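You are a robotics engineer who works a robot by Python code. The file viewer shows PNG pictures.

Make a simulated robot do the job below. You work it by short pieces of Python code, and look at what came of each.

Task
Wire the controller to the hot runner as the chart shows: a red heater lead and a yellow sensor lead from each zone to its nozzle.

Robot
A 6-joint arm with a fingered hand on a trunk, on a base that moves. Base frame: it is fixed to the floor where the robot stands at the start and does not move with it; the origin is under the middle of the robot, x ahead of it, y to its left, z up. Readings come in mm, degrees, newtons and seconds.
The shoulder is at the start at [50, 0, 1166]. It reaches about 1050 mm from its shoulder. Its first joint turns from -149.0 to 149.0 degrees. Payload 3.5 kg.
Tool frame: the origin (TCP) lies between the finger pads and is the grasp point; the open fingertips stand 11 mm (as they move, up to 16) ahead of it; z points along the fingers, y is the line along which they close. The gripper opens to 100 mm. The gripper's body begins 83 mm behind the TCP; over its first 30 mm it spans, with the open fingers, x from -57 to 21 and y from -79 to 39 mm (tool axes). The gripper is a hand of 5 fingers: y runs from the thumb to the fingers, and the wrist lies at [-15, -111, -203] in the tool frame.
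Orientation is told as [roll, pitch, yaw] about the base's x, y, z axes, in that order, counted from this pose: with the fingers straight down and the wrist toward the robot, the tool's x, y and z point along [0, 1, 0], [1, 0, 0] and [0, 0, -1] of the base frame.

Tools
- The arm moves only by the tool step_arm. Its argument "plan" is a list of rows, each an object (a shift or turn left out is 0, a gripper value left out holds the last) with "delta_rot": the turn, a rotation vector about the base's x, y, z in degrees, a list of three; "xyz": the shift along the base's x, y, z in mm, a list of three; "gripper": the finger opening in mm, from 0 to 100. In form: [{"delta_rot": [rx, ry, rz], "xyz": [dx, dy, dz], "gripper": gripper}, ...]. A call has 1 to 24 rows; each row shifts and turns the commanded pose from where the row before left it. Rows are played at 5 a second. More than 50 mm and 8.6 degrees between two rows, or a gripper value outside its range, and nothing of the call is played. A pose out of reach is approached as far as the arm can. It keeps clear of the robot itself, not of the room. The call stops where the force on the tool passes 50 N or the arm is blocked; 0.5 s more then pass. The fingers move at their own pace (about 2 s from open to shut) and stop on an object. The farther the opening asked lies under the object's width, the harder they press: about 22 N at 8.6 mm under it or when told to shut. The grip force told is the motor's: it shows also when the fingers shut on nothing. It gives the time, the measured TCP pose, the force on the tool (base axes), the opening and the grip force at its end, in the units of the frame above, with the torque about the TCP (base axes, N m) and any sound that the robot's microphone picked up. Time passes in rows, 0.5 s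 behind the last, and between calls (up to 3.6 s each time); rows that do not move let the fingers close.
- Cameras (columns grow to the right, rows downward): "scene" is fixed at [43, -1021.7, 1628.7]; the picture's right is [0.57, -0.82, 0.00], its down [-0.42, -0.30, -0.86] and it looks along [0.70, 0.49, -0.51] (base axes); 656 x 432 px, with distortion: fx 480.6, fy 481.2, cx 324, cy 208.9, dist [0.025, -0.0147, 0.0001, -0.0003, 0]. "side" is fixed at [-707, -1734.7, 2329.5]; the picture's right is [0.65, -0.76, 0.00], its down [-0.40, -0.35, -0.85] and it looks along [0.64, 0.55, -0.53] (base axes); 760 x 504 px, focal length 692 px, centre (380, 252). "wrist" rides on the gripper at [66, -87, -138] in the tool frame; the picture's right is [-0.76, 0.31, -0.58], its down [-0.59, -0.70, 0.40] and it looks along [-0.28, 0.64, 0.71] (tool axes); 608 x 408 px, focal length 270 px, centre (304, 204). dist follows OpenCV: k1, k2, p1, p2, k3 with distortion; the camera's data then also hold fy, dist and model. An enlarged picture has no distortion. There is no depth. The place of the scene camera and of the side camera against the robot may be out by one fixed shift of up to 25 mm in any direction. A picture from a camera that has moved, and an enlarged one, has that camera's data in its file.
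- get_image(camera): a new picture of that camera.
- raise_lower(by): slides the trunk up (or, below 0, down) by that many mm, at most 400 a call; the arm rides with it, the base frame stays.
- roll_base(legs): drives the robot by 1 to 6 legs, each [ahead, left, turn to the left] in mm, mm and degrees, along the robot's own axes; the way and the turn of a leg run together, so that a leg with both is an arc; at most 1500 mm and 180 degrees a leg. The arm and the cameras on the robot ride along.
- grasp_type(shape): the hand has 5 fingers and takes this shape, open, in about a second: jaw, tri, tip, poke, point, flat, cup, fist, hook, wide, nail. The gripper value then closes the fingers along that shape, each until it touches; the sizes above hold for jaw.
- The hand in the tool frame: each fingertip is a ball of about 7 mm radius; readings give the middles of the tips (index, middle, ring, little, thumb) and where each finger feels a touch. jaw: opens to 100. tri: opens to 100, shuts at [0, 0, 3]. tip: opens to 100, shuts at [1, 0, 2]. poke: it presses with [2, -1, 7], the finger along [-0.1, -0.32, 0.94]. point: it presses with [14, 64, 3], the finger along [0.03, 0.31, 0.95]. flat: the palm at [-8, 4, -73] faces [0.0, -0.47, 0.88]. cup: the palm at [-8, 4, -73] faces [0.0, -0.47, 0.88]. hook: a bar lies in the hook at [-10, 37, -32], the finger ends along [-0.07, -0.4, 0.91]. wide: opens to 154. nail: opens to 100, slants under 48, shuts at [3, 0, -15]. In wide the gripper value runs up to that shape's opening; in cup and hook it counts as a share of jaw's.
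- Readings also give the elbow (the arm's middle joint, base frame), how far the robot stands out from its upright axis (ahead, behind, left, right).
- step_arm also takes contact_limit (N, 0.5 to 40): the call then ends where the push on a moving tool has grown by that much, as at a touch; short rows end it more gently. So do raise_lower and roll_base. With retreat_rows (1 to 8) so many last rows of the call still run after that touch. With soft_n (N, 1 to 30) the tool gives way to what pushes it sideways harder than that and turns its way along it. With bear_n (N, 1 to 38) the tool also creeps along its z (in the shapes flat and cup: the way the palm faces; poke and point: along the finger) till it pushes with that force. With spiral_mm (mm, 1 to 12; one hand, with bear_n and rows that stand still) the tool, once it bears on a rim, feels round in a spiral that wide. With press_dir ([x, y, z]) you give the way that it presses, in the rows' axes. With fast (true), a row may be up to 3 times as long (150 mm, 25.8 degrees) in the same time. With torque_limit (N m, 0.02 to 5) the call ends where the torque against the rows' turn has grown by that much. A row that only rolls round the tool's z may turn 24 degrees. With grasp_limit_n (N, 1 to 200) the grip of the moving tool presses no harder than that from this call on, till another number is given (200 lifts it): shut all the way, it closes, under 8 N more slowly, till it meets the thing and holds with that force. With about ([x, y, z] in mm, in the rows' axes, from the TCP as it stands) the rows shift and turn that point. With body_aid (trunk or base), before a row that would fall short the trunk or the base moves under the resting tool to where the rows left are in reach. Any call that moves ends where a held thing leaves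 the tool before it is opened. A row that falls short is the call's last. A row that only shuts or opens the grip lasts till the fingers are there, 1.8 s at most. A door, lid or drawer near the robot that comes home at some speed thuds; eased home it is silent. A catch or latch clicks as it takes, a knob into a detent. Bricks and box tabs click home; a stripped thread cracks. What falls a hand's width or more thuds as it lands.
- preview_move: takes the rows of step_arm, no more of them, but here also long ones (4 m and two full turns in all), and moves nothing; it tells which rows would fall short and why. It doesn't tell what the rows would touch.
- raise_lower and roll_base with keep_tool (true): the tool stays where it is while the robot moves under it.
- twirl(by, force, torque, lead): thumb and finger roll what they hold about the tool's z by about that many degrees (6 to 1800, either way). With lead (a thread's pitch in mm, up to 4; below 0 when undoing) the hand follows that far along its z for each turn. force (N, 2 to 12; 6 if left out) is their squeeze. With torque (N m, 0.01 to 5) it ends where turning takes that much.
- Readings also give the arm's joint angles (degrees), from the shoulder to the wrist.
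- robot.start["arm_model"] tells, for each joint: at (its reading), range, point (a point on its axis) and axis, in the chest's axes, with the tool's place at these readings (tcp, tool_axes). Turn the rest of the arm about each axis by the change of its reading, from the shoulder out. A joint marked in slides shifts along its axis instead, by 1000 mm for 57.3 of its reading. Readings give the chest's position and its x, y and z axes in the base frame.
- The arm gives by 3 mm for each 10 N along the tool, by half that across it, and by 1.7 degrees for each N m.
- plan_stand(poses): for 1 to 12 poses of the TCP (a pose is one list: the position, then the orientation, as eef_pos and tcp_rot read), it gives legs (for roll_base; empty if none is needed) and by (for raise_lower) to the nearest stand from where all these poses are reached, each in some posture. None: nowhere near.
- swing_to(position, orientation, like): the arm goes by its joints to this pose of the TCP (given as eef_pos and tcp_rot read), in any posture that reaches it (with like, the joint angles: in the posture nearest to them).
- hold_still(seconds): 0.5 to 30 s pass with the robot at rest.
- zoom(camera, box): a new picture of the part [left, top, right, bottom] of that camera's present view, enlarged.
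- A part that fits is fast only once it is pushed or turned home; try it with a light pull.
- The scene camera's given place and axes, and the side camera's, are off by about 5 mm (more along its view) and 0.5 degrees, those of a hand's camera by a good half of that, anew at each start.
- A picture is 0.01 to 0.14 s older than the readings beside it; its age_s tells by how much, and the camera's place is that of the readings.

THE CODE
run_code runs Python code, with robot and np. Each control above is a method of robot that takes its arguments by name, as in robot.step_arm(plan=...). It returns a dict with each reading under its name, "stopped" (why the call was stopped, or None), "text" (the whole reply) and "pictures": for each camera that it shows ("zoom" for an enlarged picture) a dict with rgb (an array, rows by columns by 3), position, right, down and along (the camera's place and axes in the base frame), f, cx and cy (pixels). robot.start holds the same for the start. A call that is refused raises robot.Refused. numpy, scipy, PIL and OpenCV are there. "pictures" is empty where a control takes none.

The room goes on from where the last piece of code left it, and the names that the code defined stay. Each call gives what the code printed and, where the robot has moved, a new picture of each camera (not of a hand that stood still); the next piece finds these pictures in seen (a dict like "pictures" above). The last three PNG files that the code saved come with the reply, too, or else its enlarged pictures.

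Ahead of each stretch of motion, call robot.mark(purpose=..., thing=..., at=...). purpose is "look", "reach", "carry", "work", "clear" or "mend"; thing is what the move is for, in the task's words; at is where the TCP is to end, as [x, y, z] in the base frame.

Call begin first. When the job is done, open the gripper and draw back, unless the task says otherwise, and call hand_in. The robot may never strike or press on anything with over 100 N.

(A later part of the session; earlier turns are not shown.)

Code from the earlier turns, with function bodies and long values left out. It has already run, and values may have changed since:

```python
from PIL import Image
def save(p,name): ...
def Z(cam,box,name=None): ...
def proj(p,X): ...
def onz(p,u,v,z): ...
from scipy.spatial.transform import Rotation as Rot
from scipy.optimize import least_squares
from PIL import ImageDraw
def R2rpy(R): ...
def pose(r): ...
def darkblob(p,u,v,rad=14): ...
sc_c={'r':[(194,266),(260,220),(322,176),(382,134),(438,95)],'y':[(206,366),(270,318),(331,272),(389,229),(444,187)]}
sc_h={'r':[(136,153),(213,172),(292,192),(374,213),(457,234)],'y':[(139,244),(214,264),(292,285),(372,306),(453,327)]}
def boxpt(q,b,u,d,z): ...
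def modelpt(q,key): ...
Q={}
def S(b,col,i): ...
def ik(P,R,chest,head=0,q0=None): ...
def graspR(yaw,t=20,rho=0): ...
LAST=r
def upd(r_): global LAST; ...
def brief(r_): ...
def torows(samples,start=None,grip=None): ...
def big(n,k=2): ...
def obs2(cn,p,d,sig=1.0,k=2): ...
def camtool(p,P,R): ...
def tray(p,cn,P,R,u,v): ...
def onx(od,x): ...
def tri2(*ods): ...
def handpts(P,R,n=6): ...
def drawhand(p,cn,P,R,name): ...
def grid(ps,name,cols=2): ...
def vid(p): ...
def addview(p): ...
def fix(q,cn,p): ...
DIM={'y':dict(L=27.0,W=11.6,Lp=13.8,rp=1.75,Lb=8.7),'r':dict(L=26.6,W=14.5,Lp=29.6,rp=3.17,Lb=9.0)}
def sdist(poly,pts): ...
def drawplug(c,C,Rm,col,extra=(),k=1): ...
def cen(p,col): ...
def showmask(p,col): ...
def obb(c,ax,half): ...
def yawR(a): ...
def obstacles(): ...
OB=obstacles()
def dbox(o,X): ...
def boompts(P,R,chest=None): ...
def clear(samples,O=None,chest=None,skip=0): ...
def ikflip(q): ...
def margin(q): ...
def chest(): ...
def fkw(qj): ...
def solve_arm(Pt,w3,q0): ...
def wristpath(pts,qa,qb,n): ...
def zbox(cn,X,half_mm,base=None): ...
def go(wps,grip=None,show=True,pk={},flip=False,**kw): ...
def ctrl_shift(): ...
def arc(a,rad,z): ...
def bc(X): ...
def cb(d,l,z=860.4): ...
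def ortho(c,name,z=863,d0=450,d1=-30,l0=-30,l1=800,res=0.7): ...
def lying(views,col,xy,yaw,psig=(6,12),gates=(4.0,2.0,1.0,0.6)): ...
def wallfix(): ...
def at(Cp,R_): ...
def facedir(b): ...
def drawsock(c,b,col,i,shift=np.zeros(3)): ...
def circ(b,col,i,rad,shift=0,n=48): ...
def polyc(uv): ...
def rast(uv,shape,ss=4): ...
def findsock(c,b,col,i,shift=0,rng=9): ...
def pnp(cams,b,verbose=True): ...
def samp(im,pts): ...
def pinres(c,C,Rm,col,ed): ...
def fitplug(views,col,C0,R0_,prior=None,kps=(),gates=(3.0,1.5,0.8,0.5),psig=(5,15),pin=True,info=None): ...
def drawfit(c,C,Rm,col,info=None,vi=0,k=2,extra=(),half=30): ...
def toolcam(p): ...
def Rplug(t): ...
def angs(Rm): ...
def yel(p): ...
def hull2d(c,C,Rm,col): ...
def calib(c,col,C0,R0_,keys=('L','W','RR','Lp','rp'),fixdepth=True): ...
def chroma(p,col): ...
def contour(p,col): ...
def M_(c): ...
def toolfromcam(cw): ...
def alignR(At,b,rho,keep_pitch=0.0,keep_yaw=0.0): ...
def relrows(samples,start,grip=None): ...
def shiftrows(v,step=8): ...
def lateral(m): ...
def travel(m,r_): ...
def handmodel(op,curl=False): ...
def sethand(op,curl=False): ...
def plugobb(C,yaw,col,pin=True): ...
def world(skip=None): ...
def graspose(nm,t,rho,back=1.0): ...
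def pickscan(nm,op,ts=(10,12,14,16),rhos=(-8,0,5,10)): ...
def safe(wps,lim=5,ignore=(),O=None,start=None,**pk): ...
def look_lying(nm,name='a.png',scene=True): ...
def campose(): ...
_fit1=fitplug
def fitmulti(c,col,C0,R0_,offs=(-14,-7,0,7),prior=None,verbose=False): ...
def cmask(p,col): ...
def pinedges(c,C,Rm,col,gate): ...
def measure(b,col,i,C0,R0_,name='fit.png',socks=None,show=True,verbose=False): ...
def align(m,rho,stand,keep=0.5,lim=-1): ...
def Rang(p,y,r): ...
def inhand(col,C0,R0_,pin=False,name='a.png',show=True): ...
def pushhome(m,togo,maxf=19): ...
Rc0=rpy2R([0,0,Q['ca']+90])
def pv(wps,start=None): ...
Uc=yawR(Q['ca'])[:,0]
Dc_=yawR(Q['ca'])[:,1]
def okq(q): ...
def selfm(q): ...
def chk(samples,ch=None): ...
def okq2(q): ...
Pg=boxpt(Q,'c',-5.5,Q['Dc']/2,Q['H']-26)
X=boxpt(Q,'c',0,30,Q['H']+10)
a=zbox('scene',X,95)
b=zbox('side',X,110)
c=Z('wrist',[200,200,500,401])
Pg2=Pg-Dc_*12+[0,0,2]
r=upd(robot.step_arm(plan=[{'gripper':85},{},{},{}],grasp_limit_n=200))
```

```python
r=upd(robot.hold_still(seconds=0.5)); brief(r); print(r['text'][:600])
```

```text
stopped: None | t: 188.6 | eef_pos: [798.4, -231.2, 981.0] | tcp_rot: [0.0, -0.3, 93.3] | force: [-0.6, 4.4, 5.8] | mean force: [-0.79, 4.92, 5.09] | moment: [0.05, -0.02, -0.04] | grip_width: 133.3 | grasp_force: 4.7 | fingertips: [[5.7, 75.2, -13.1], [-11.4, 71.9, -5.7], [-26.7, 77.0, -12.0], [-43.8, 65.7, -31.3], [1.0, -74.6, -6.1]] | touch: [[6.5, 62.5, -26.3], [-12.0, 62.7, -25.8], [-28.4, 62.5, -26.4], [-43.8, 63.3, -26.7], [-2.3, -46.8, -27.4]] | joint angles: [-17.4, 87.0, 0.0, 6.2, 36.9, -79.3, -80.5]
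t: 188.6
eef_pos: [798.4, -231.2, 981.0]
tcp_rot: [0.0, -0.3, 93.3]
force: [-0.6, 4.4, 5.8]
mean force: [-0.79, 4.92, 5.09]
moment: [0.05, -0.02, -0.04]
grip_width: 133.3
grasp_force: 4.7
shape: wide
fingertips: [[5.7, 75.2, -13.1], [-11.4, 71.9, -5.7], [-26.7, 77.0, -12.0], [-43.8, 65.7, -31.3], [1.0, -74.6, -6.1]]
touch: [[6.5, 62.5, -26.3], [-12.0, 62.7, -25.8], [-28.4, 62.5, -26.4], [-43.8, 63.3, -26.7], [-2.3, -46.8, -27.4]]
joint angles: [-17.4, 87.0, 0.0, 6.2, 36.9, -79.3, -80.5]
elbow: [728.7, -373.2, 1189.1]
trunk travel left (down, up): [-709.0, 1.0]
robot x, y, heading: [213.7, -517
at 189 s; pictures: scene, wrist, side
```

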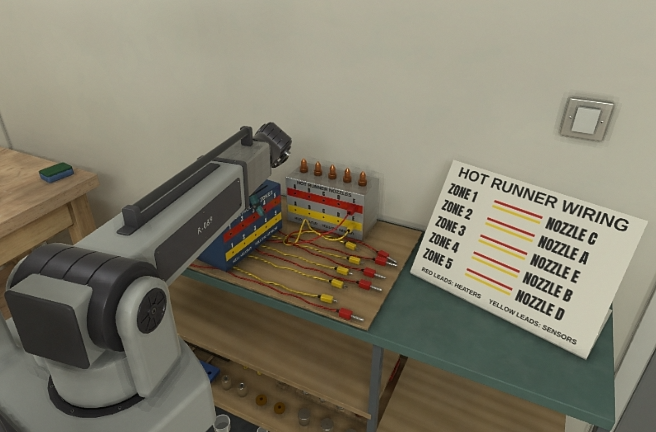

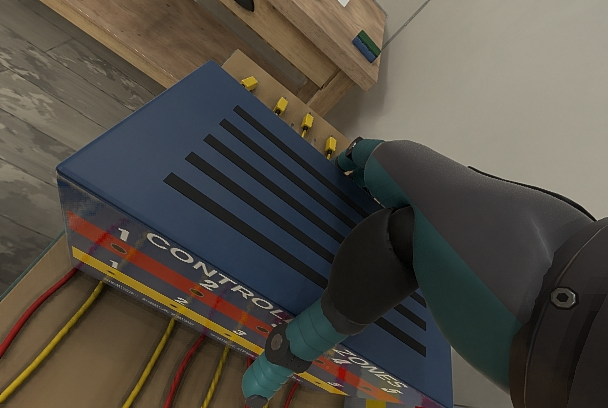

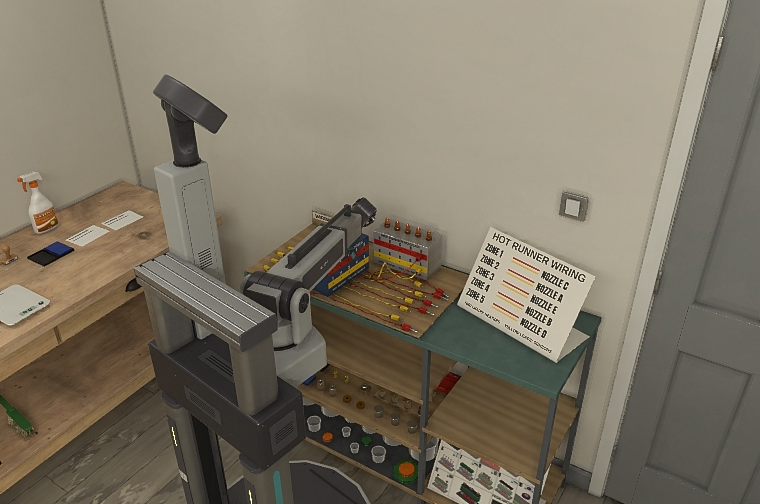

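```python
tgt=np.array([798.4,-231.2,981.0])+Dc_*10.5+[0,0,17.5]; cmd=np.array([800.0,-234.2,978.5])
robot.mark(purpose='mend',thing='controller: fingertip grip',at=[float(x) for x in tgt])
v=tgt-cmd
rows=[{'xyz':[0,0,float(v[2]*0.45)],'gripper':140},{'xyz':[float(v[0]/2),float(v[1]/2),float(v[2]*0.35)]},{'xyz':[float(v[0]/2),float(v[1]/2),float(v[2]*0.2)]}]
r=upd(robot.step_arm(plan=rows)); print(r['eef_pos'],r['force'],r.get('touch'),r['grip_width'])
r=upd(robot.step_arm(plan=[{'gripper':60},{},{},{}])); brief(r)
```

```text
[797.3, -220.6, 999.1] [-0.5, 0.5, 0.5] None 138.6
stopped: None | t: 191.5 | eef_pos: [798.1, -219.2, 999.5] | tcp_rot: [0.2, -0.2, 93.7] | force: [0.2, 2.7, 3.1] | mean force: [0.36, 2.08, 1.2] | moment: [0.05, 0.08, 0.3] | grip_width: 100.0 | grasp_force: 21.9 | fingertips: [[5.9, 57.4, -1.2], [-11.2, 54.3, 3.6], [-28.0, 55.7, 0.6], [-43.0, 46.6, -17.7], [0.6, -65.3, 1.4]] | touch: [[6.8, 49.7, -6.9], [-11.1, 49.6, 2.9], [-28.2, 49.3, -6.6], None, [0.8, -59.8, -7.5]] | joint angles: [-18.7, 88.9, 0.0, 6.3, 36.5, -80.3, -78.6] | joints allow a turn about the tool's z of: [190.0, -60.0]
at 192 s; pictures: scene, wrist, side
```

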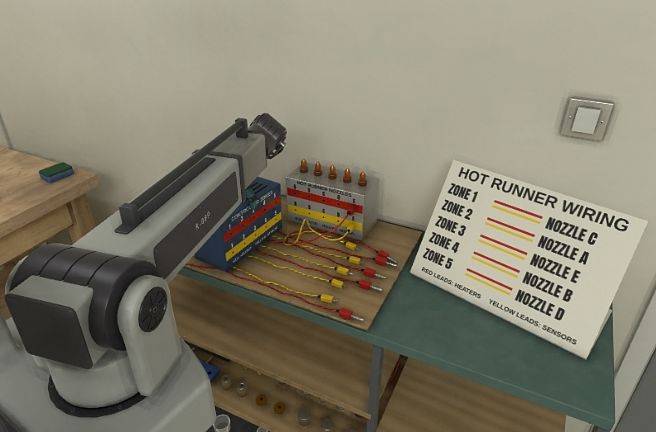

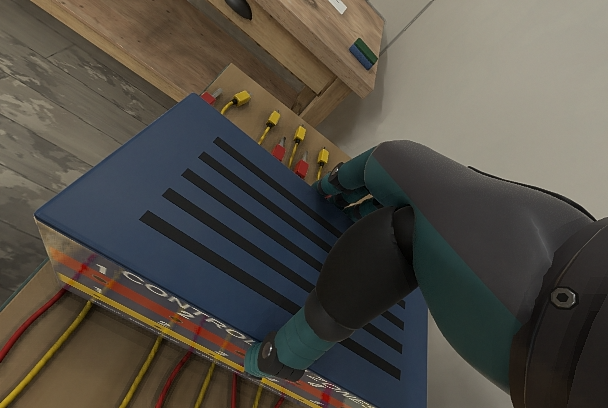

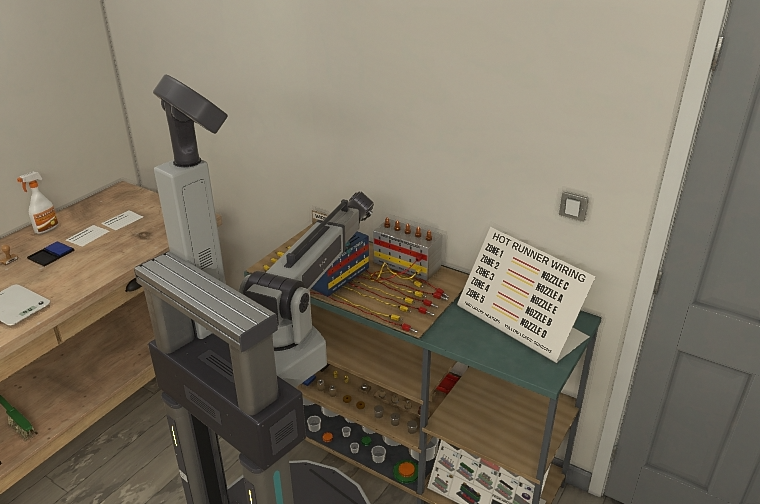

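```python
robot.mark(purpose='carry',thing='controller: take up its weight',at=[798,-219,1012])
for k in range(5):
    r=upd(robot.step_arm(plan=[{'xyz':[0,0,1.7]},{'xyz':[0,0,1.7]}])); t_=r.get('touch') or [None]*5
    print(r['eef_pos'],r['tcp_rot'],r['force'],r['moment'],r['grasp_force'],[x and x[1:] for x in t_],r['stopped'])
    if r['stopped'] or t_[4] is None or t_[4][2]>-3.5: break
```

```text
[797.2, -218.2, 1000.8] [0.3, 0.1, 93.8] [0.2, -0.4, -2.3] [-0.01, 0.08, 0.3] 22.1 [[50.8, -6.8], [51.1, 2.3], [50.9, -6.7], None, [-58.9, -5.8]] None
[796.3, -219.7, 1001.6] [0.4, -0.2, 93.8] [-1.4, 2.6, -14.7] [0.01, 0.1, 0.27] 21.9 [[51.0, -6.4], [51.0, 1.6], [50.6, -6.8], None, [-58.9, -4.9]] None
[797.5, -220.5, 1003.3] [0.4, 0.1, 93.8] [-1.1, 1.0, -21.1] [0.0, 0.08, 0.32] 22.0 [[52.4, -5.7], [52.2, 1.3], [52.2, -6.2], None, [-59.0, -3.5]] None
[798.7, -221.2, 1004.1] [0.4, -0.4, 93.7] [-1.0, -0.5, -25.7] [0.19, 0.05, 0.24] 22.5 [[53.2, -2.6], [52.5, 0.4], [52.3, -2.2], None, [-57.6, -2.2]] None
at 195 s; pictures: scene, wrist, side
```

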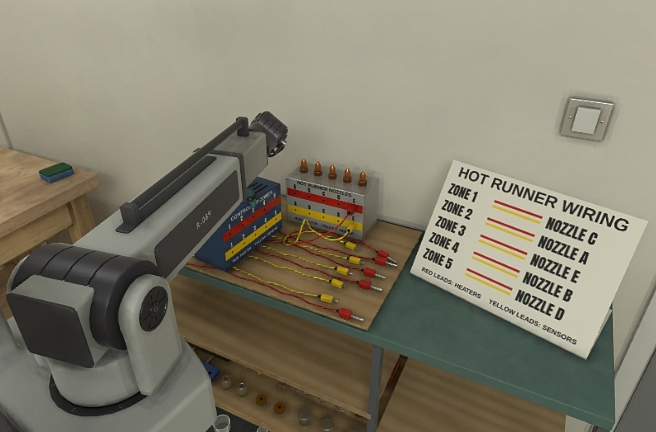

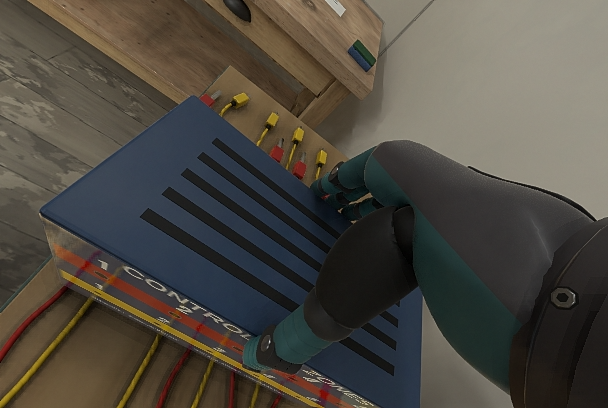

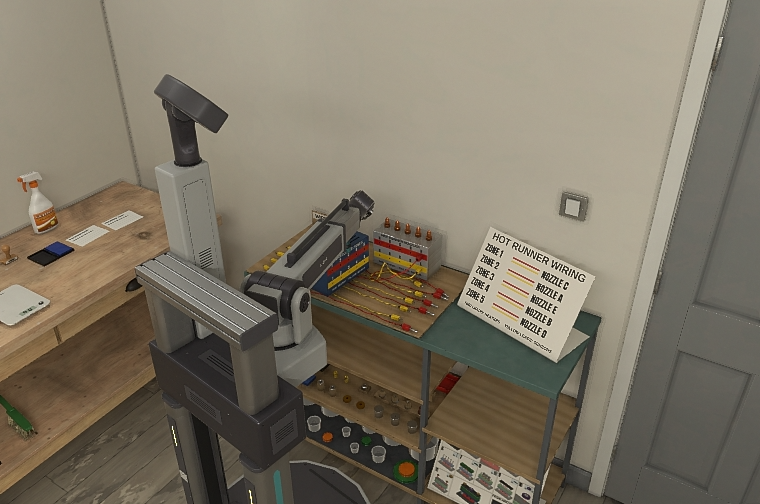

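```python
print(ctrl_shift()); print(sc_c)
a=Z('scene',[215,200,315,280],'a.png')
```

```text
[(-1.12, -0.81), (-1.69, -0.47), (-1.03, -0.6), (-1.57, -0.38)]
{'r': [(np.float64(194.1209371723526), np.float64(267.20521816275505), np.float64(115.8785046728972)), (np.float64(260.1319878549741), np.float64(220.50116092159314), np.float64(105.64150943396228)), (np.float64(322.6936586444699), np.float64(176.24719022056016), np.float64(99.2754491017964)), (np.float64(382.127378824519), np.float64(134.2774156240143), np.float64(91.45192307692308)), (np.float64(438.4959129201768), np.float64(94.37722078572024), np.float64(87.5109489051095))], 'y': [(np.float64(206.0860764812999), np.float64(366.5204510435635), np.float64(51.35971223021582)), (np.float64(270.2884217571185), np.float64(318.26043441226574), np.float64(48.27019089574156)), (np.float64(331.21707300227916), np.float64(272.5293873886318), np.float64(44.96583850931677)), (np.float64(389.0333184257603), np.float64(229.081805307096), np.float64(41.21658986175115)), (np.float64(443.8614998786506), np.float64(187.68157916026212), np.float64(39.49201277955272))]}
at 195 s; pictures: a.png
```

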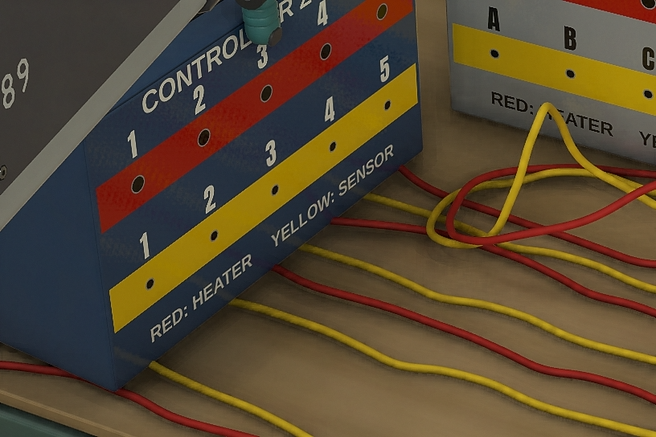

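```python
cmd=np.array([797.3,-220.6,998.5+13.6])
tgt=np.array([798.1,-219.7,996.8])-Uc*(119.1-5.5-13)
print(tgt,ik(tgt,Rc0,*chest()).round(1),selfm(ik(tgt,Rc0,*chest())))
robot.mark(purpose='mend',thing='controller: regrip at its near end',at=[float(x) for x in tgt])
r=upd(robot.step_arm(plan=[{'xyz':[0,0,-5]},{'xyz':[0,0,-3],'gripper':132},{}])); print(r['eef_pos'],r['force'],r.get('touch'),r['grip_width'],r['stopped'])
r=upd(robot.step_arm(plan=[{'gripper':132}])) if r['grip_width']<125 else r
r=go([(tgt,Rc0)],pk=dict(vmax=30))
```

```text
[ 697.6 -224.7  996.8] [-22.   88.3   0.    0.7  35.6 -77.3 -75.6] 8.401487852012735
[797.0, -218.4, 1006.4] [0.0, 0.0, -0.2] None 105.3 None
stopped: None | t: 198.3 | eef_pos: [695.9, -226.7, 994.5] | tcp_rot: [-0.1, 0.0, 92.7] | force: [0.5, 0.9, 0.3] | moment: [0.01, 0.01, -0.03] | grip_width: 131.6 | grasp_force: 0.0 | fingertips: [[5.3, 71.6, -10.0], [-10.8, 72.7, -7.5], [-27.1, 73.8, -9.8], [-43.7, 69.5, -31.6], [-0.4, -74.8, -5.7]] | joint angles: [-21.8, 88.1, 0.0, 0.7, 35.8, -77.2, -75.8] | joints allow a turn about the tool's z of: [0.0, -70.0]
at 198 s; pictures: scene, wrist, side
```

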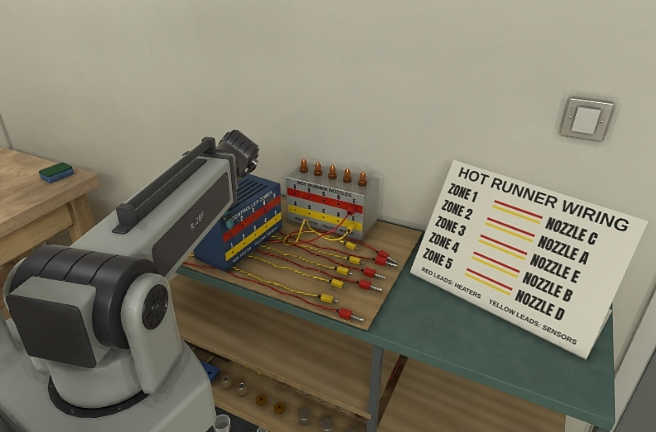

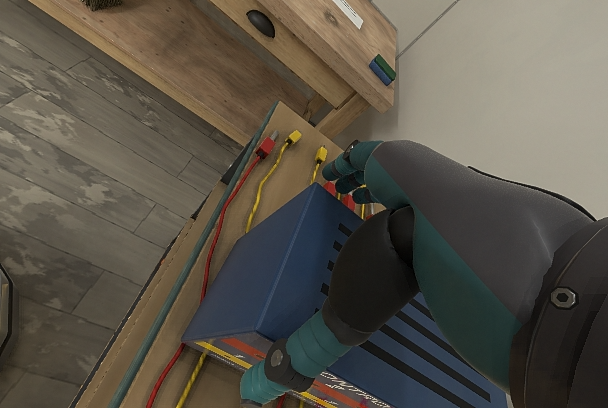

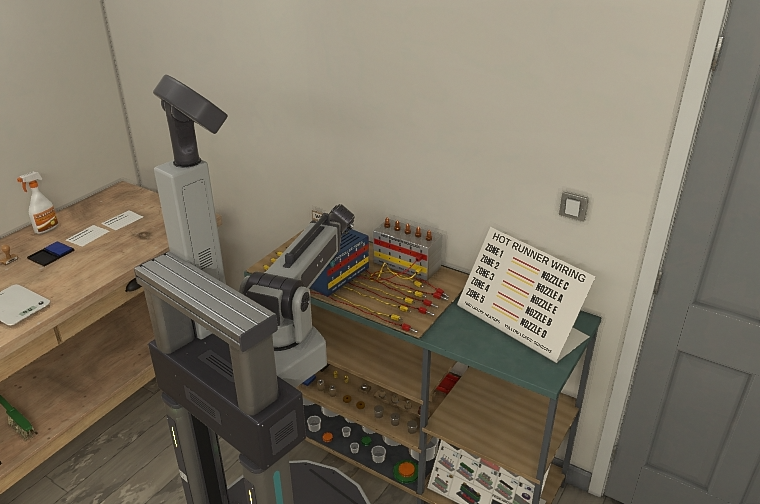

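```python
w=robot.get_image(camera='wrist')['pictures']['wrist']; cw=fix(Q,'wrist',w); Pc,Rc=toolfromcam(cw)
a=Z('wrist',[160,150,460,351]); ca=fix(Q,'wrist',a); im=Image.fromarray(np.asarray(a['rgb'])); dr=ImageDraw.Draw(im)
for d_ in (0,Q['Dc']):
    for z_ in (0,Q['H']):
        X=boxpt(Q,'c',-Q['W']/2,d_,z_); u,v=proj(ca,X); dr.ellipse([u-3,v-3,u+3,v+3],outline=(0,255,0)); print(d_,z_,(Rc.T@(X-Pc)).round(1))
im.save('a.png'); print(Pc,LAST['eef_pos'])
```

```text
0 0 [ 10.8 -54.9 134.4]
0 144.52779616254162 [ 10.6 -55.1 -10.1]
109.02033971307232 0 [ 10.9  54.1 134.3]
109.02033971307232 144.52779616254162 [ 10.7  53.9 -10.3]
[ 695.7 -227.3  994.1] [695.9, -226.7, 994.5]
at 198 s; pictures: a.png
```

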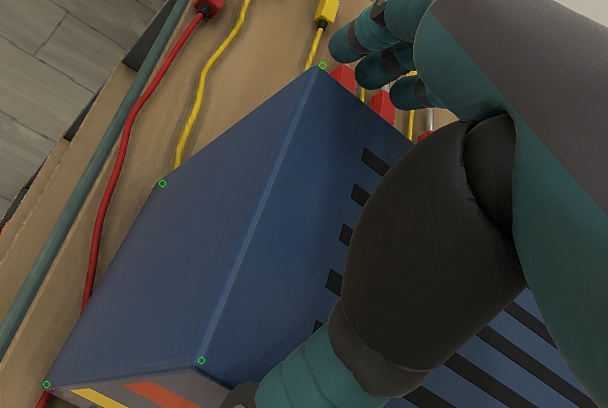

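```python
robot.mark(purpose='reach',thing='controller, near end',at=[698,-225,996])
r=upd(robot.step_arm(plan=[{'xyz':[2.5,2,2],'gripper':120},{'gripper':60},{},{}])); t_=r.get('touch') or [None]*5
print(r['eef_pos'],r['tcp_rot'],r['force'],r['moment'],r['grasp_force'],t_,r['stopped'])
assert r['grasp_force']>19 and t_[4] is not None
robot.mark(purpose='carry',thing='controller: lift its near end off the leads',at=[712,-225,1020])
for k in range(4):
    r=upd(robot.step_arm(plan=[{'xyz':[0.5,0,1.6]}]*2)); t_=r.get('touch') or [None]*5
    print(r['eef_pos'],r['tcp_rot'],r['force'],r['moment'],r['grasp_force'],[x and x[1:] for x in t_],r['stopped'])
    if r['stopped'] or t_[4] is None or t_[4][2]>-3.5: break
print(ctrl_shift())
```

```text
[698.8, -223.5, 999.1] [0.2, 0.1, 93.2] [1.2, -0.3, 3.7] [-0.1, 0.07, 0.3] 22.2 [[7.5, 49.7, -9.8], [-10.2, 50.1, 2.3], [-28.0, 50.4, -8.8], None, [0.1, -59.7, -8.4]] None
[699.4, -224.0, 998.9] [0.2, 0.2, 93.4] [-2.4, 2.2, -1.8] [-0.11, 0.04, 0.35] 21.9 [[49.6, -8.9], [49.7, 1.5], [50.4, -8.6], None, [-59.9, -6.6]] None
[700.3, -223.4, 1001.2] [0.3, 0.3, 93.4] [-3.6, 1.0, -9.3] [-0.11, 0.09, 0.36] 21.7 [[49.7, -8.2], [49.8, 1.9], [49.6, -8.2], None, [-60.2, -6.7]] None
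[701.7, -224.5, 1001.8] [0.4, 0.2, 93.3] [-3.7, 2.6, -14.1] [-0.02, 0.13, 0.28] 21.4 [[49.4, -9.0], [50.8, 2.3], [49.7, -7.7], None, [-59.9, -7.2]] None
[704.5, -224.5, 1004.2] [0.4, 0.1, 93.3] [-2.5, 3.5, -15.2] [0.03, 0.09, 0.3] 21.7 [[49.9, -7.2], [50.0, 1.3], [49.8, -7.7], None, [-60.4, -7.5]] None
[(2.99, -8.27), (1.69, -0.66), (0.75, -7.53), (-0.4, 0.34)]
at 203 s; pictures: scene, wrist, side, 500_zoom.png
```

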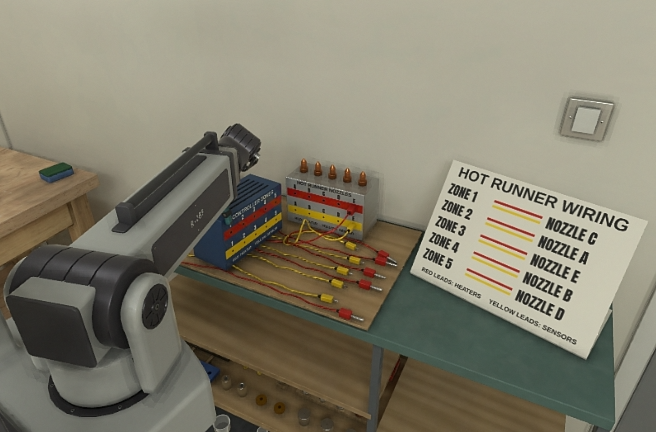

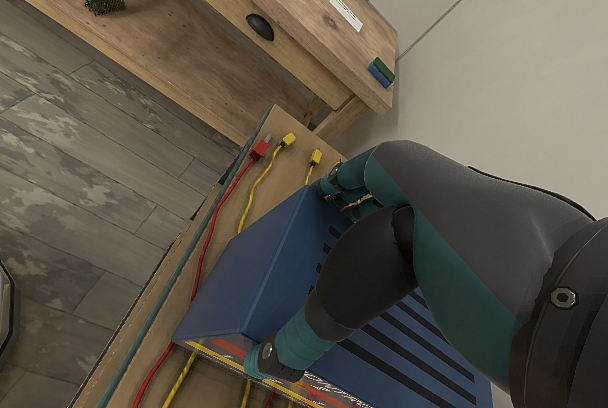

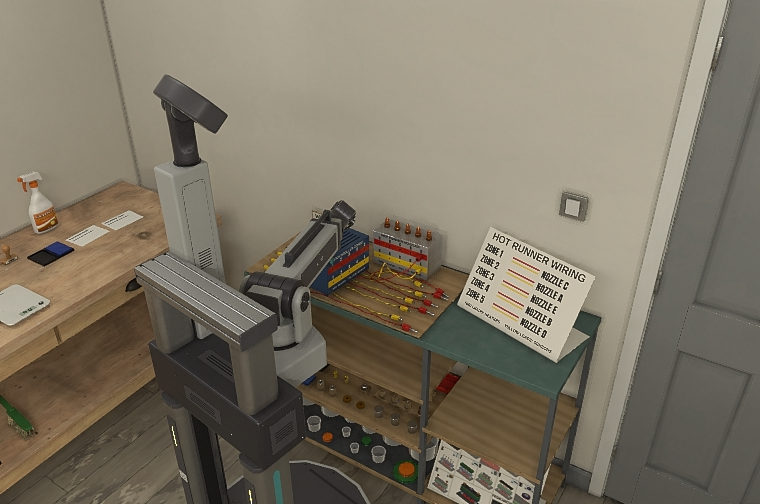

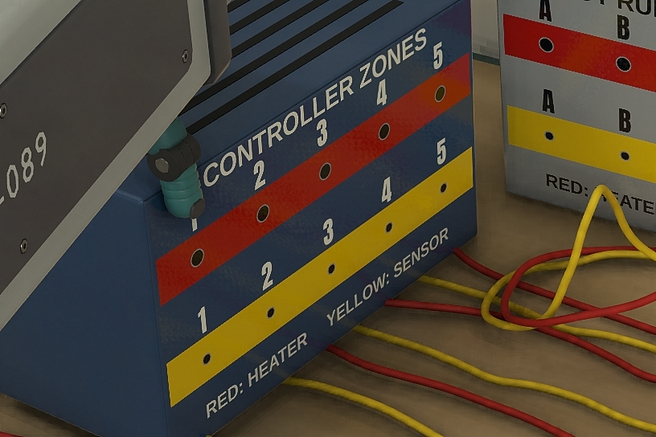

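```python
QC0={k:Q[k] for k in('cx','cy','ca')}; Wc,Dcc,Hc=Q['W'],Q['Dc'],Q['H']
def boxT(E,yaw,tilt):
    """E: middle of the bottom edge at the zone-5 end; returns origin and axes (x along the sockets, y depth, z up)"""
    return np.array(E,float),yawR(yaw)@Rot.from_euler('y',tilt,degrees=True).as_matrix()
def boxobb(E,Rm): return obb(E+Rm@[-Wc/2,0,Hc/2],Rm,[Wc/2,Dcc/2,Hc/2])
def boxsurf(E,Rm):
    g=np.array([[x,y,z] for x in np.linspace(-Wc,0,25) for y in np.linspace(-Dcc/2,Dcc/2,23) for z in (0,Hc/2,Hc)]); return E+g@Rm.T
E0=boxpt(Q,'c',Wc/2,Dcc/2,0); print('E0',bc(E0),'Cf',bc(boxpt(Q,'c',Wc/2,0,0)),'hot corner',bc(boxpt(Q,'h',-Wc/2,0,0)))
Ph,Rh=pose(LAST); Eb,Rbx=boxT(E0,Q['ca'],0.9); relP=Rbx.T@(Ph-Eb); relR=Rbx.T@Rh; print(relP)
def swingplan(E,yaw0,yaw1,t0,t1,sfun,step=2.6,pre=5):
    out=[]; E=E.copy(); tm=t0+(t1-t0)*0.62
    for k in range(1,pre+1): out.append((E.copy(),yaw0,t0+(tm-t0)*k/pre))
    n=int(abs(yaw1-yaw0)/step)+4; i=np.arange(n); v=np.minimum(1,np.minimum((i+1)*0.22,(n-i)*0.25)); ys=yaw0+(yaw1-yaw0)*np.cumsum(v)/v.sum(); y=yaw0
    for k,yn in enumerate(ys):
        s=sfun((y+yn)/2); piv=E+yawR(y)@[0,-s*Dcc/2,0]; E=piv+yawR(yn-y)@(E-piv); y=yn
        out.append((E.copy(),y,tm+(t1-tm)*min(1,(k+1)/5)))
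    return out
psi=lambda y:8.65-y
sf=lambda y:np.interp(psi(y),[50,60,80,90],[0.92,0,0,-0.9])
pl=swingplan(E0,Q['ca'],8.65-99,0.9,8,sf)
sm=[]; O={k:v for k,v in world().items() if k not in('c','board')}; mn={}
for E,y,t in pl:
    Eb,Rm=boxT(E,y,t); sm.append((Eb+Rm@relP,Rm@relR)); X=boxsurf(Eb,Rm)
    for k,o in O.items(): mn[k]=min(mn.get(k,99),round(float(dbox(o,X).min()),1))
Eb,Rm=boxT(pl[-1][0],pl[-1][1],0); X=boxsurf(Eb,Rm); print('end',{k:round(float(dbox(O[k],X).min()),1) for k in('sign','wall','h','Lr4')},[bc(Eb+Rm@[x,y,0]).round() for x in(0,-Wc) for y in(-Dcc/2,Dcc/2)])
print(len(sm),{k:v for k,v in mn.items() if v<30},chk(sm)); qs=np.array([ik(p,R_,*chest()) for p,R_ in sm]); print(qs[::5].round(0),min(selfm(q) for q in qs))
```

```text
E0 [265.9 338.2] Cf [260.4 392.4] hot corner [300.1 382.9]
[-220.8    2.9  141.1]
end {'sign': 20.7, 'wall': 46.7, 'h': 29.2, 'Lr4': 45.7} [array([248., 339.]), array([356., 356.]), array([286., 104.]), array([393., 121.])]
44 {'h': -0.3, 'nozzles': 23.6, 'sign': 21.1, 'Lr2': 29.5, 'Lr2b': 27.1, 'Lr3': 20.3, 'Lr3b': 21.2, 'Lr4': 15.5, 'Lr4b': 17.8, 'Lr4p': 27.8} []
[[-22.  90.   0.   2.  36. -80. -75.]
 [-21.  91.   0.   3.  37. -84. -72.]
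 [-24.  92.   0.   4.  35. -78. -60.]
 [-27.  92.   0.   5.  31. -69. -45.]
 [-30.  91.   0.   6.  24. -62. -29.]
 [-33.  91.   0.   8.  15. -56. -12.]
 [-35.  91.   0.  10.   4. -54.   6.]
 [-36.  91.   0.  12.  -7. -54.  24.]
 [-38.  91.   0.  15. -17. -57.  41.]] 2.122449650372019
at 203 s; pictures: none, as the robot has not moved
```

```python
def evalplan(pl):
    sm=[]; mn={}
    for E,y,t in pl:
        Eb,Rm=boxT(E,y,t); sm.append((Eb+Rm@relP,Rm@relR)); X=boxsurf(Eb,Rm)
        for k,o in O.items(): mn[k]=min(mn.get(k,99),round(float(dbox(o,X).min()),1))
    Eb,Rm=boxT(pl[-1][0],pl[-1][1],0); X=boxsurf(Eb,Rm)
    return sm,{k:v for k,v in mn.items() if v<20},{k:round(float(dbox(O[k],X).min()),1) for k in('sign','wall','h')},[bc(Eb+Rm@[x,y,0]).round().tolist() for x in(0,-Wc) for y in(-Dcc/2,Dcc/2)]
for p1,p2 in ((30,70),(35,60),(40,50),(35,80),(45,46)):
    sf=lambda y:np.interp(psi(y),[p1-3,p1+3,p2+3,p2+9],[0.92,0,0,-0.9])
    pl=swingplan(E0,Q['ca'],8.65-102,0.9,6.5,sf); print(p1,p2,evalplan(pl)[1:])
```

```text
30 70 ({'h': 13.7, 'Lr2': 18.1, 'Lr2b': 16.9, 'Lr3': 10.6, 'Lr3b': 13.2, 'Lr4': 6.1, 'Lr4b': 8.7, 'Lr4p': 14.3}, {'sign': 25.8, 'wall': 51.8, 'h': 51.3}, [[232.0, 311.0], [339.0, 334.0], [282.0, 78.0], [388.0, 101.0]])
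35 60 ({'h': 12.1, 'Lr2b': 19.2, 'Lr3': 9.8, 'Lr3b': 13.0, 'Lr4': 5.4, 'Lr4b': 8.1, 'Lr4p': 13.9}, {'sign': 24.8, 'wall': 50.8, 'h': 57.0}, [[233.0, 305.0], [340.0, 328.0], [283.0, 72.0], [389.0, 95.0]])
40 50 ({'h': 9.8, 'Ly4b': 19.5, 'Lr2': 17.3, 'Lr2b': 17.1, 'Lr3': 9.5, 'Lr3b': 12.6, 'Lr4': 5.0, 'Lr4b': 7.6, 'Lr4p': 13.2}, {'sign': 25.5, 'wall': 51.5, 'h': 61.8}, [[232.0, 301.0], [339.0, 323.0], [282.0, 68.0], [389.0, 90.0]])
35 80 ({'h': 12.1, 'Lr2b': 19.2, 'Lr3': 10.6, 'Lr3b': 13.5, 'Lr4': 7.7, 'Lr4b': 10.5, 'Lr4p': 15.5}, {'sign': 20.7, 'wall': 46.7, 'h': 40.5}, [[237.0, 322.0], [344.0, 345.0], [287.0, 89.0], [393.0, 112.0]])
45 46 ({'h': 7.7, 'Lr2': 18.2, 'Lr2b': 17.7, 'Lr3': 9.5, 'Lr3b': 12.7, 'Lr4': 5.0, 'Lr4b': 7.8, 'Lr4p': 13.2}, {'sign': 24.2, 'wall': 50.2, 'h': 61.6}, [[234.0, 301.0], [340.0, 324.0], [283.0, 68.0], [390.0, 91.0]])
at 203 s; pictures: none, as the robot has not moved
```

```python
a=Z('scene',[255,215,315,255]); ca=fix(Q,'scene',a); save(a,'a.png')
def inspose(b,col,i,rho,stand=0,t=13,S_=None,yaw=None):
    """nominal hand pose with the plug seated (stand = mm short of seated)"""
    yw=Q[b+'a']+90 if yaw is None else yaw; d_=yawR(yw)[:,0]; R_=graspR(yw,t,rho); X=(S(b,col,i) if S_ is None else S_)-d_*(14+stand)
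    return X-R_@np.array([3.9,0,-13.5]),R_
for p1,s1,p2,pe in ((40,0.3,200,102),(40,0.3,88,104),(40,0.3,80,105),(40,0.3,88,106)):
    sf=lambda y:np.interp(psi(y),[p1-3,p1+3,p2-2,p2+2],[0.92,s1,s1,-0.9])
    pl=swingplan(E0,Q['ca'],8.65-pe,0.9,6.5,sf); print(p1,s1,p2,pe,evalplan(pl)[1:])
    ob_={'c':boxobb(*boxT(pl[-1][0],pl[-1][1],0))}; sethand(26)
    print('   A:',[(col,rho,clear([inspose('h',col,0,rho,s) for s in(0,20,45,60)],ob_).get('c')) for col in 'yr' for rho in(3,10,16)])
```

```text
40 0.3 200 102 ({'h': -1.3, 'nozzles': 6.5, 'Lr3': 12.6, 'Lr3b': 14.3, 'Lr4': 8.8, 'Lr4b': 11.5, 'Lr4p': 19.8}, {'sign': 20.3, 'wall': 38.6, 'h': 8.2}, [[245.0, 354.0], [352.0, 377.0], [295.0, 121.0], [401.0, 144.0]])
   A: [('y', 3, (-8.5, 0, 14)), ('y', 10, (-3.2, 0, 1)), ('y', 16, (-1.0, 0, 1)), ('r', 3, (-5.2, 0, 1)), ('r', 10, (-3.2, 0, 1)), ('r', 16, (-1.0, 0, 1))]
40 0.3 88 104 ({'h': 7.3, 'sign': 5.1, 'Lr3': 12.8, 'Lr3b': 14.4, 'Lr4': 9.0, 'Lr4b': 11.7, 'Lr4p': 19.6}, {'sign': 3.9, 'wall': 29.2, 'h': 23.8}, [[247.0, 335.0], [353.0, 361.0], [305.0, 104.0], [411.0, 130.0]])
   A: [('y', 3, (-4.1, 0, 14)), ('y', 10, (10.2, 0, 14)), ('y', 16, (16.9, 0, 1)), ('r', 3, (12.8, 0, 1)), ('r', 10, (14.7, 0, 1)), ('r', 16, (16.9, 0, 1))]
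40 0.3 80 105 ({'h': 9.2, 'sign': 0.6, 'Lr3': 12.9, 'Lr3b': 14.3, 'Lr4': 8.9, 'Lr4b': 11.5, 'Lr4p': 19.8}, {'sign': 0.2, 'wall': 26.2, 'h': 33.1}, [[247.0, 324.0], [352.0, 352.0], [309.0, 94.0], [414.0, 122.0]])
   A: [('y', 3, (2.2, 0, 14)), ('y', 10, (18.1, 0, 14)), ('y', 16, (26.9, 0, 1)), ('r', 3, (22.8, 0, 1)), ('r', 10, (24.7, 0, 1)), ('r', 16, (26.9, 0, 1))]
40 0.3 88 106 ({'h': 7.4, 'sign': 4.5, 'Lr3': 13.0, 'Lr3b': 14.4, 'Lr4': 9.1, 'Lr4b': 11.5, 'Lr4p': 19.6}, {'sign': 3.0, 'wall': 21.2, 'h': 23.8}, [[248.0, 331.0], [353.0, 361.0], [314.0, 102.0], [419.0, 132.0]])
   A: [('y', 3, (-2.0, 0, 14)), ('y', 10, (12.9, 0, 14)), ('y', 16, (19.4, 0, 1)), ('r', 3, (15.3, 0, 1)), ('r', 10, (17.2, 0, 1)), ('r', 16, (19.4, 0, 1))]
at 203 s; pictures: a.png
```

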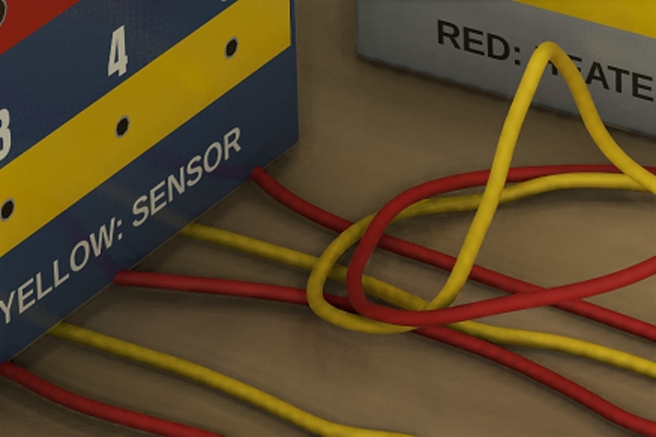

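```python
for nm,uv in (('Cf',(298,145)),('r4',(257,174)),('r4b',(330,220)),('y4',(188,229)),('r3',(120,277)),('hotcorner',(358,57))):
    print(nm,bc(onz(ca,*uv,862 if nm not in('Cf','hotcorner') else 860.1)).round(1))
for p1,s1,p2,pe in ((40,0.3,80,101),(42,0.3,76,102),(44,0.25,80,102)):
    sf=lambda y:np.interp(psi(y),[p1-3,p1+3,p2-2,p2+2],[0.92,s1,s1,-0.92])
    pl=swingplan(E0,Q['ca'],8.65-pe,0.9,6.5,sf); print(p1,s1,p2,pe,evalplan(pl)[1:])
```

```text
Cf [256.8 391.5]
r4 [237.9 390.5]
r4b [228.2 418.1]
y4 [208.5 387.7]
r3 [182.8 383.7]
hotcorner [300.7 384. ]
40 0.3 80 101 ({'h': 9.0, 'sign': 16.5, 'Lr3': 13.0, 'Lr3b': 14.4, 'Lr4': 9.0, 'Lr4b': 11.5, 'Lr4p': 19.4}, {'sign': 16.2, 'wall': 42.2, 'h': 33.6}, [[245.0, 331.0], [352.0, 352.0], [291.0, 97.0], [398.0, 118.0]])
42 0.3 76 102 ({'h': 8.4, 'sign': 12.5, 'Lr3': 13.3, 'Lr3b': 14.3, 'Lr4': 8.6, 'Lr4b': 11.3, 'Lr4p': 18.3}, {'sign': 12.2, 'wall': 38.2, 'h': 37.2}, [[246.0, 325.0], [352.0, 348.0], [295.0, 92.0], [402.0, 115.0]])
44 0.25 80 102 ({'h': 7.9, 'sign': 11.5, 'Lr3': 13.9, 'Lr3b': 14.4, 'Lr4': 8.8, 'Lr4b': 12.0}, {'sign': 11.2, 'wall': 37.2, 'h': 33.6}, [[247.0, 329.0], [353.0, 352.0], [296.0, 96.0], [403.0, 119.0]])
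at 203 s; pictures: none, as the robot has not moved
```

```python
sf=lambda y:np.interp(psi(y),[37,43,78,82],[0.92,0.3,0.3,-0.92])
pl=swingplan(E0,Q['ca'],8.65-101,0.9,6.5,sf); sm=evalplan(pl)[0]; print(chk(sm),len(sm))
rowsS=torows(sm,start=(Ph,Rh)); iS=next(i for i,p_ in enumerate(pl) if psi(p_[1])>47)+1; print(iS)
def holdinfo(r):
    t_=r.get('touch') or [None]*5; print(r['eef_pos'],r['tcp_rot'],'F',r['force'],'M',r['moment'],r['grasp_force'],t_,r['stopped'],r.get('heard'))
robot.mark(purpose='carry',thing='controller: swing it off the leads on its far edge',at=[float(x) for x in sm[-1][0]])
r=upd(robot.step_arm(plan=rowsS[:iS])); holdinfo(r); print('planned',sm[iS-1][0],R2rpy(sm[iS-1][1]))
```

```text
[] 45
23
[756.3, -141.3, 1031.9] [5.6, -0.4, 68.1] F [0.5, -0.5, 0.5] M [0.02, -0.02, 0.02] 0.0 [None, None, None, None, None] stopped in row 18: the held thing left the tool; the commanded pose is now the measured one pop
planned [ 797.5  -94.3 1024.8] [ 6.   0.1 51.3]
at 208 s; pictures: scene, wrist, side
```

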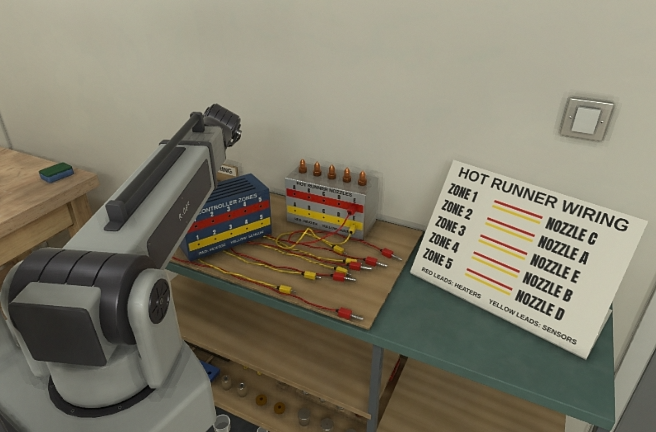

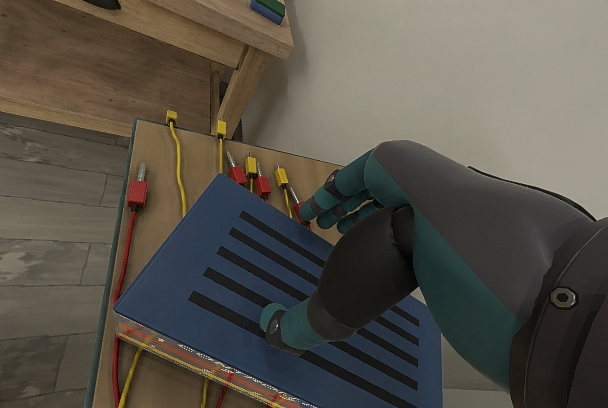

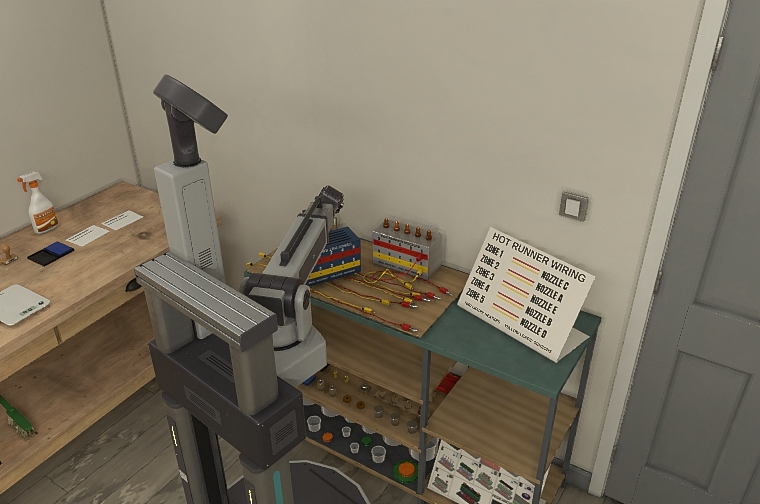

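```python
print(LAST['text'][:900])
a=Z('scene',[160,160,300,290],'a.png'); b=Z('scene',[260,185,410,300],'b.png'); c=Z('wrist',[80,90,380,291],'c.png')
```

```text
t: 207.4
eef_pos: [756.3, -141.3, 1031.9]
tcp_rot: [5.6, -0.4, 68.1]
force: [0.5, -0.5, 0.5]
moment: [0.02, -0.02, 0.02]
grip_width: 67.1
grasp_force: 0.0
shape: wide
fingertips: [[6.1, 36.1, 4.3], [-11.2, 41.4, 3.3], [-28.1, 45.6, 1.1], [-43.1, 46.2, -16.9], [-0.3, -42.7, 2.8]]
joint angles: [-28.2, 91.8, 0.0, 4.2, 29.3, -67.2, -43.8]
elbow: [661.4, -306.7, 1228.2]
joints allow a turn about the tool's z of: [150.0, -30.0]
trunk travel left (down, up): [-709.0, 1.0]
robot x, y, heading: [213.8, -517.3, -0.2]
stands out: [618.0, 343.0, 440.0, 310.0]
chest position: [209.7, -518.6, 1214.3]
chest axes: [[1.0, -0.0019, 0.0008], [0.0019, 1.0, -0.0013], [-0.0008, 0.0013, 1.0]]
heard: pop
stopped in row 18: the held thing left the tool; the commanded pose is now the measured one
at 208 s; pictures: a.png, b.png, c.png
```

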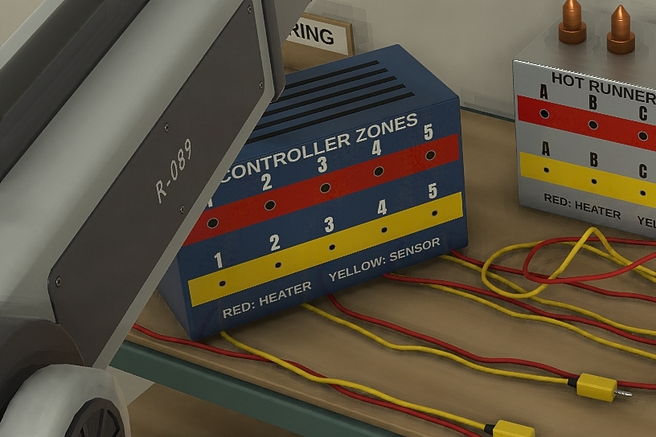

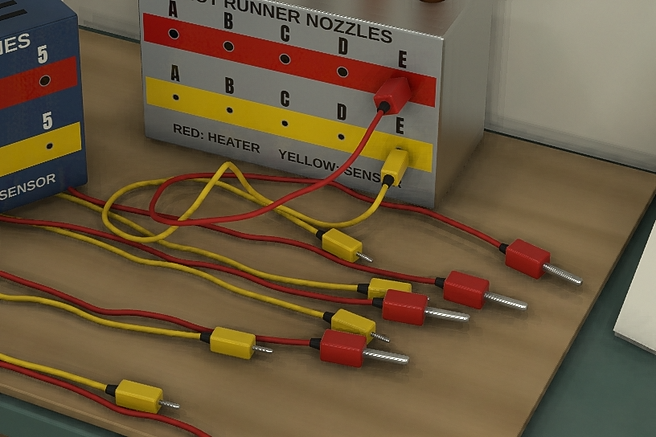

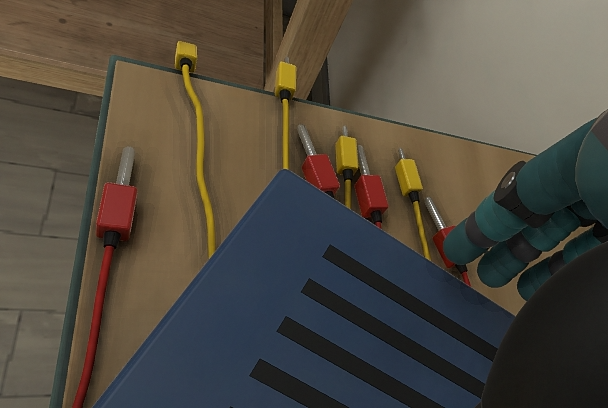

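```python
ca=fix(Q,'scene',a)
def fitbox(cam,pts,b='c',x0=None,tilt=False):
    """pts: {(col,i):(u,v)}; fits x,y,yaw (and z, tilts) of a box"""
    def P_(x,k):
        q=dict(Q); q[b+'x'],q[b+'y'],q[b+'a']=x[:3]; X=modelpt(q,('s',b,*k))
        if tilt: X=X+np.array([0,0,x[3]+x[4]*(k[1]-2)/2])
        return X
    x0=np.array([Q[b+'x'],Q[b+'y'],Q[b+'a']]+([0,0] if tilt else [])) if x0 is None else x0
    s=least_squares(lambda x:np.concatenate([proj(cam,P_(x,k))-np.array(uv) for k,uv in pts.items()]),x0); return s.x,np.abs(s.fun).max()
g={('r',0):(213,223),('r',1):(270,205),('r',2):(325,188),('r',3):(378,171),('r',4):(430,155),('y',0):(222,284),('y',1):(278,265),('y',2):(332,247),('y',3):(384,230),('y',4):(434,213)}
pts={k:darkblob(a,*uv)[:2] for k,uv in g.items()}
x,e=fitbox(ca,pts); print(x,e); print(fitbox(ca,pts,tilt=True))
q=dict(Q); q['cx'],q['cy'],q['ca']=x
print([bc(boxpt(q,'c',u,d,0)).round().tolist() for u in(Wc/2,-Wc/2) for d in(0,Dcc)])
Ph2,Rh2=pose(LAST); print('near top edge middle in tool',Rh2.T@(boxpt(q,'c',-Wc/2,Dcc/2,Hc)-Ph2))
s=robot.get_image(camera='side')['pictures']['side']; Z('side',[225,215,405,335],'a.png')
Z('scene',[165,225,245,278],'b.png')
```

```text
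[ 774.4 -220.1  -21.9] 0.3774706804221353
(array([ 772.5, -222.3,  -21.7,    1.9,   -0.1]), np.float64(0.2605506333010794))
[[221.0, 380.0], [276.0, 286.0], [16.0, 259.0], [71.0, 165.0]]
near top edge middle in tool [ 69.9 -12.2  34.6]
at 208 s; pictures: a.png, b.png
```

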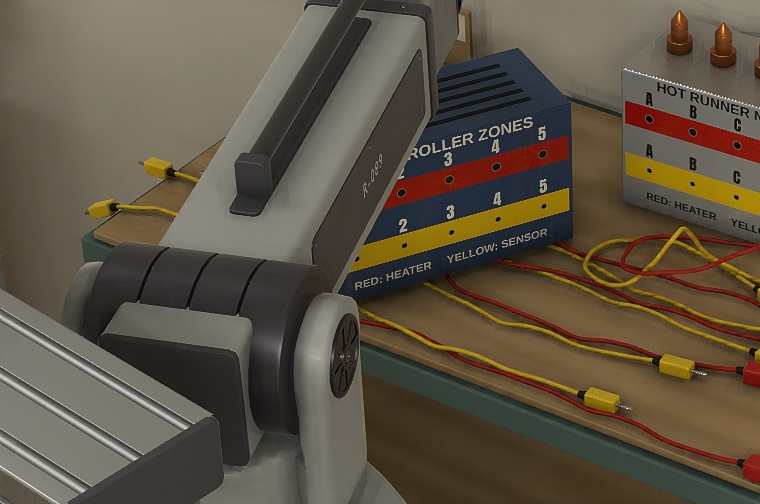

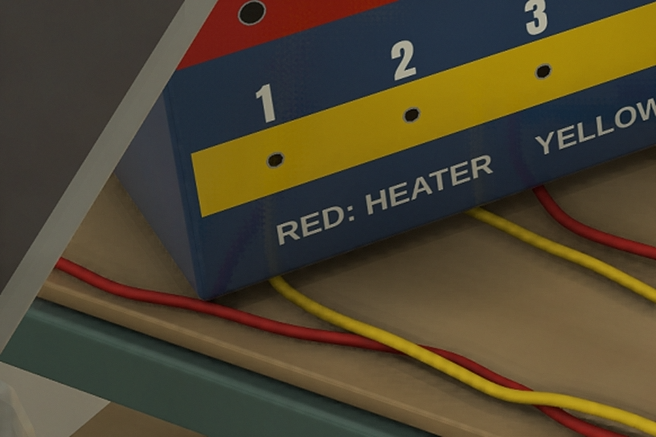

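```python
Q['cx'],Q['cy'],Q['ca']=x; OB['c']=obstacles()['c']
def seatcheck(b,col,i,cams=('scene',),name=None):
    X=S(b,col,i); d_=facedir(b); out=[]; vs=[fix(Q,cn,zbox(cn,X-d_*14,24)) for cn in cams]
    C0=X-d_*DIM[col]['L']/2; Rm0=yawR(Q[b+'a']+90); Ub=yawR(Q[b+'a'])[:,0]
    pr=lambda C,Rm:[(C-C0)@Ub/0.3,(C-C0)[2]/0.3,Rm[:,0]@Ub/0.01,Rm[2,0]/0.01]
    inf={}; C,Rm,n=_fit1(vs,col,C0,Rm0,prior=pr,pin=False,info=inf,gates=(3,2,1.2,0.8)); print(b,col,i,'gap',round(float(-(C-C0)@d_),1),angs(Rm),n,round(inf['cost'],1))
    return drawfit(vs[0],C0,Rm,col,inf,k=1,half=36),np.asarray(vs[0]['rgb'])
o1=seatcheck('h','r',4); o2=seatcheck('h','y',4)
grid([o1[1],o2[1]],'a.png')
p=Z('scene',[280,165,380,245]); print([(np.array(darkblob(p,*sc_h[k][i][:2])[:2])-sc_h[k][i][:2]).round(2).tolist() for k in 'ry' for i in(0,3)])
```

```text
h r 4 gap -0.8 [  0.2   9.2 -19.8] [(63, 0)] 9.2
h y 4 gap 2.5 [-0.   8.8  2.5] [(3, 0)] 0.5
[[-2.8, 4.53], [2.37, -0.28], [-2.73, 4.71], [2.31, -0.31]]
at 208 s; pictures: a.png
```

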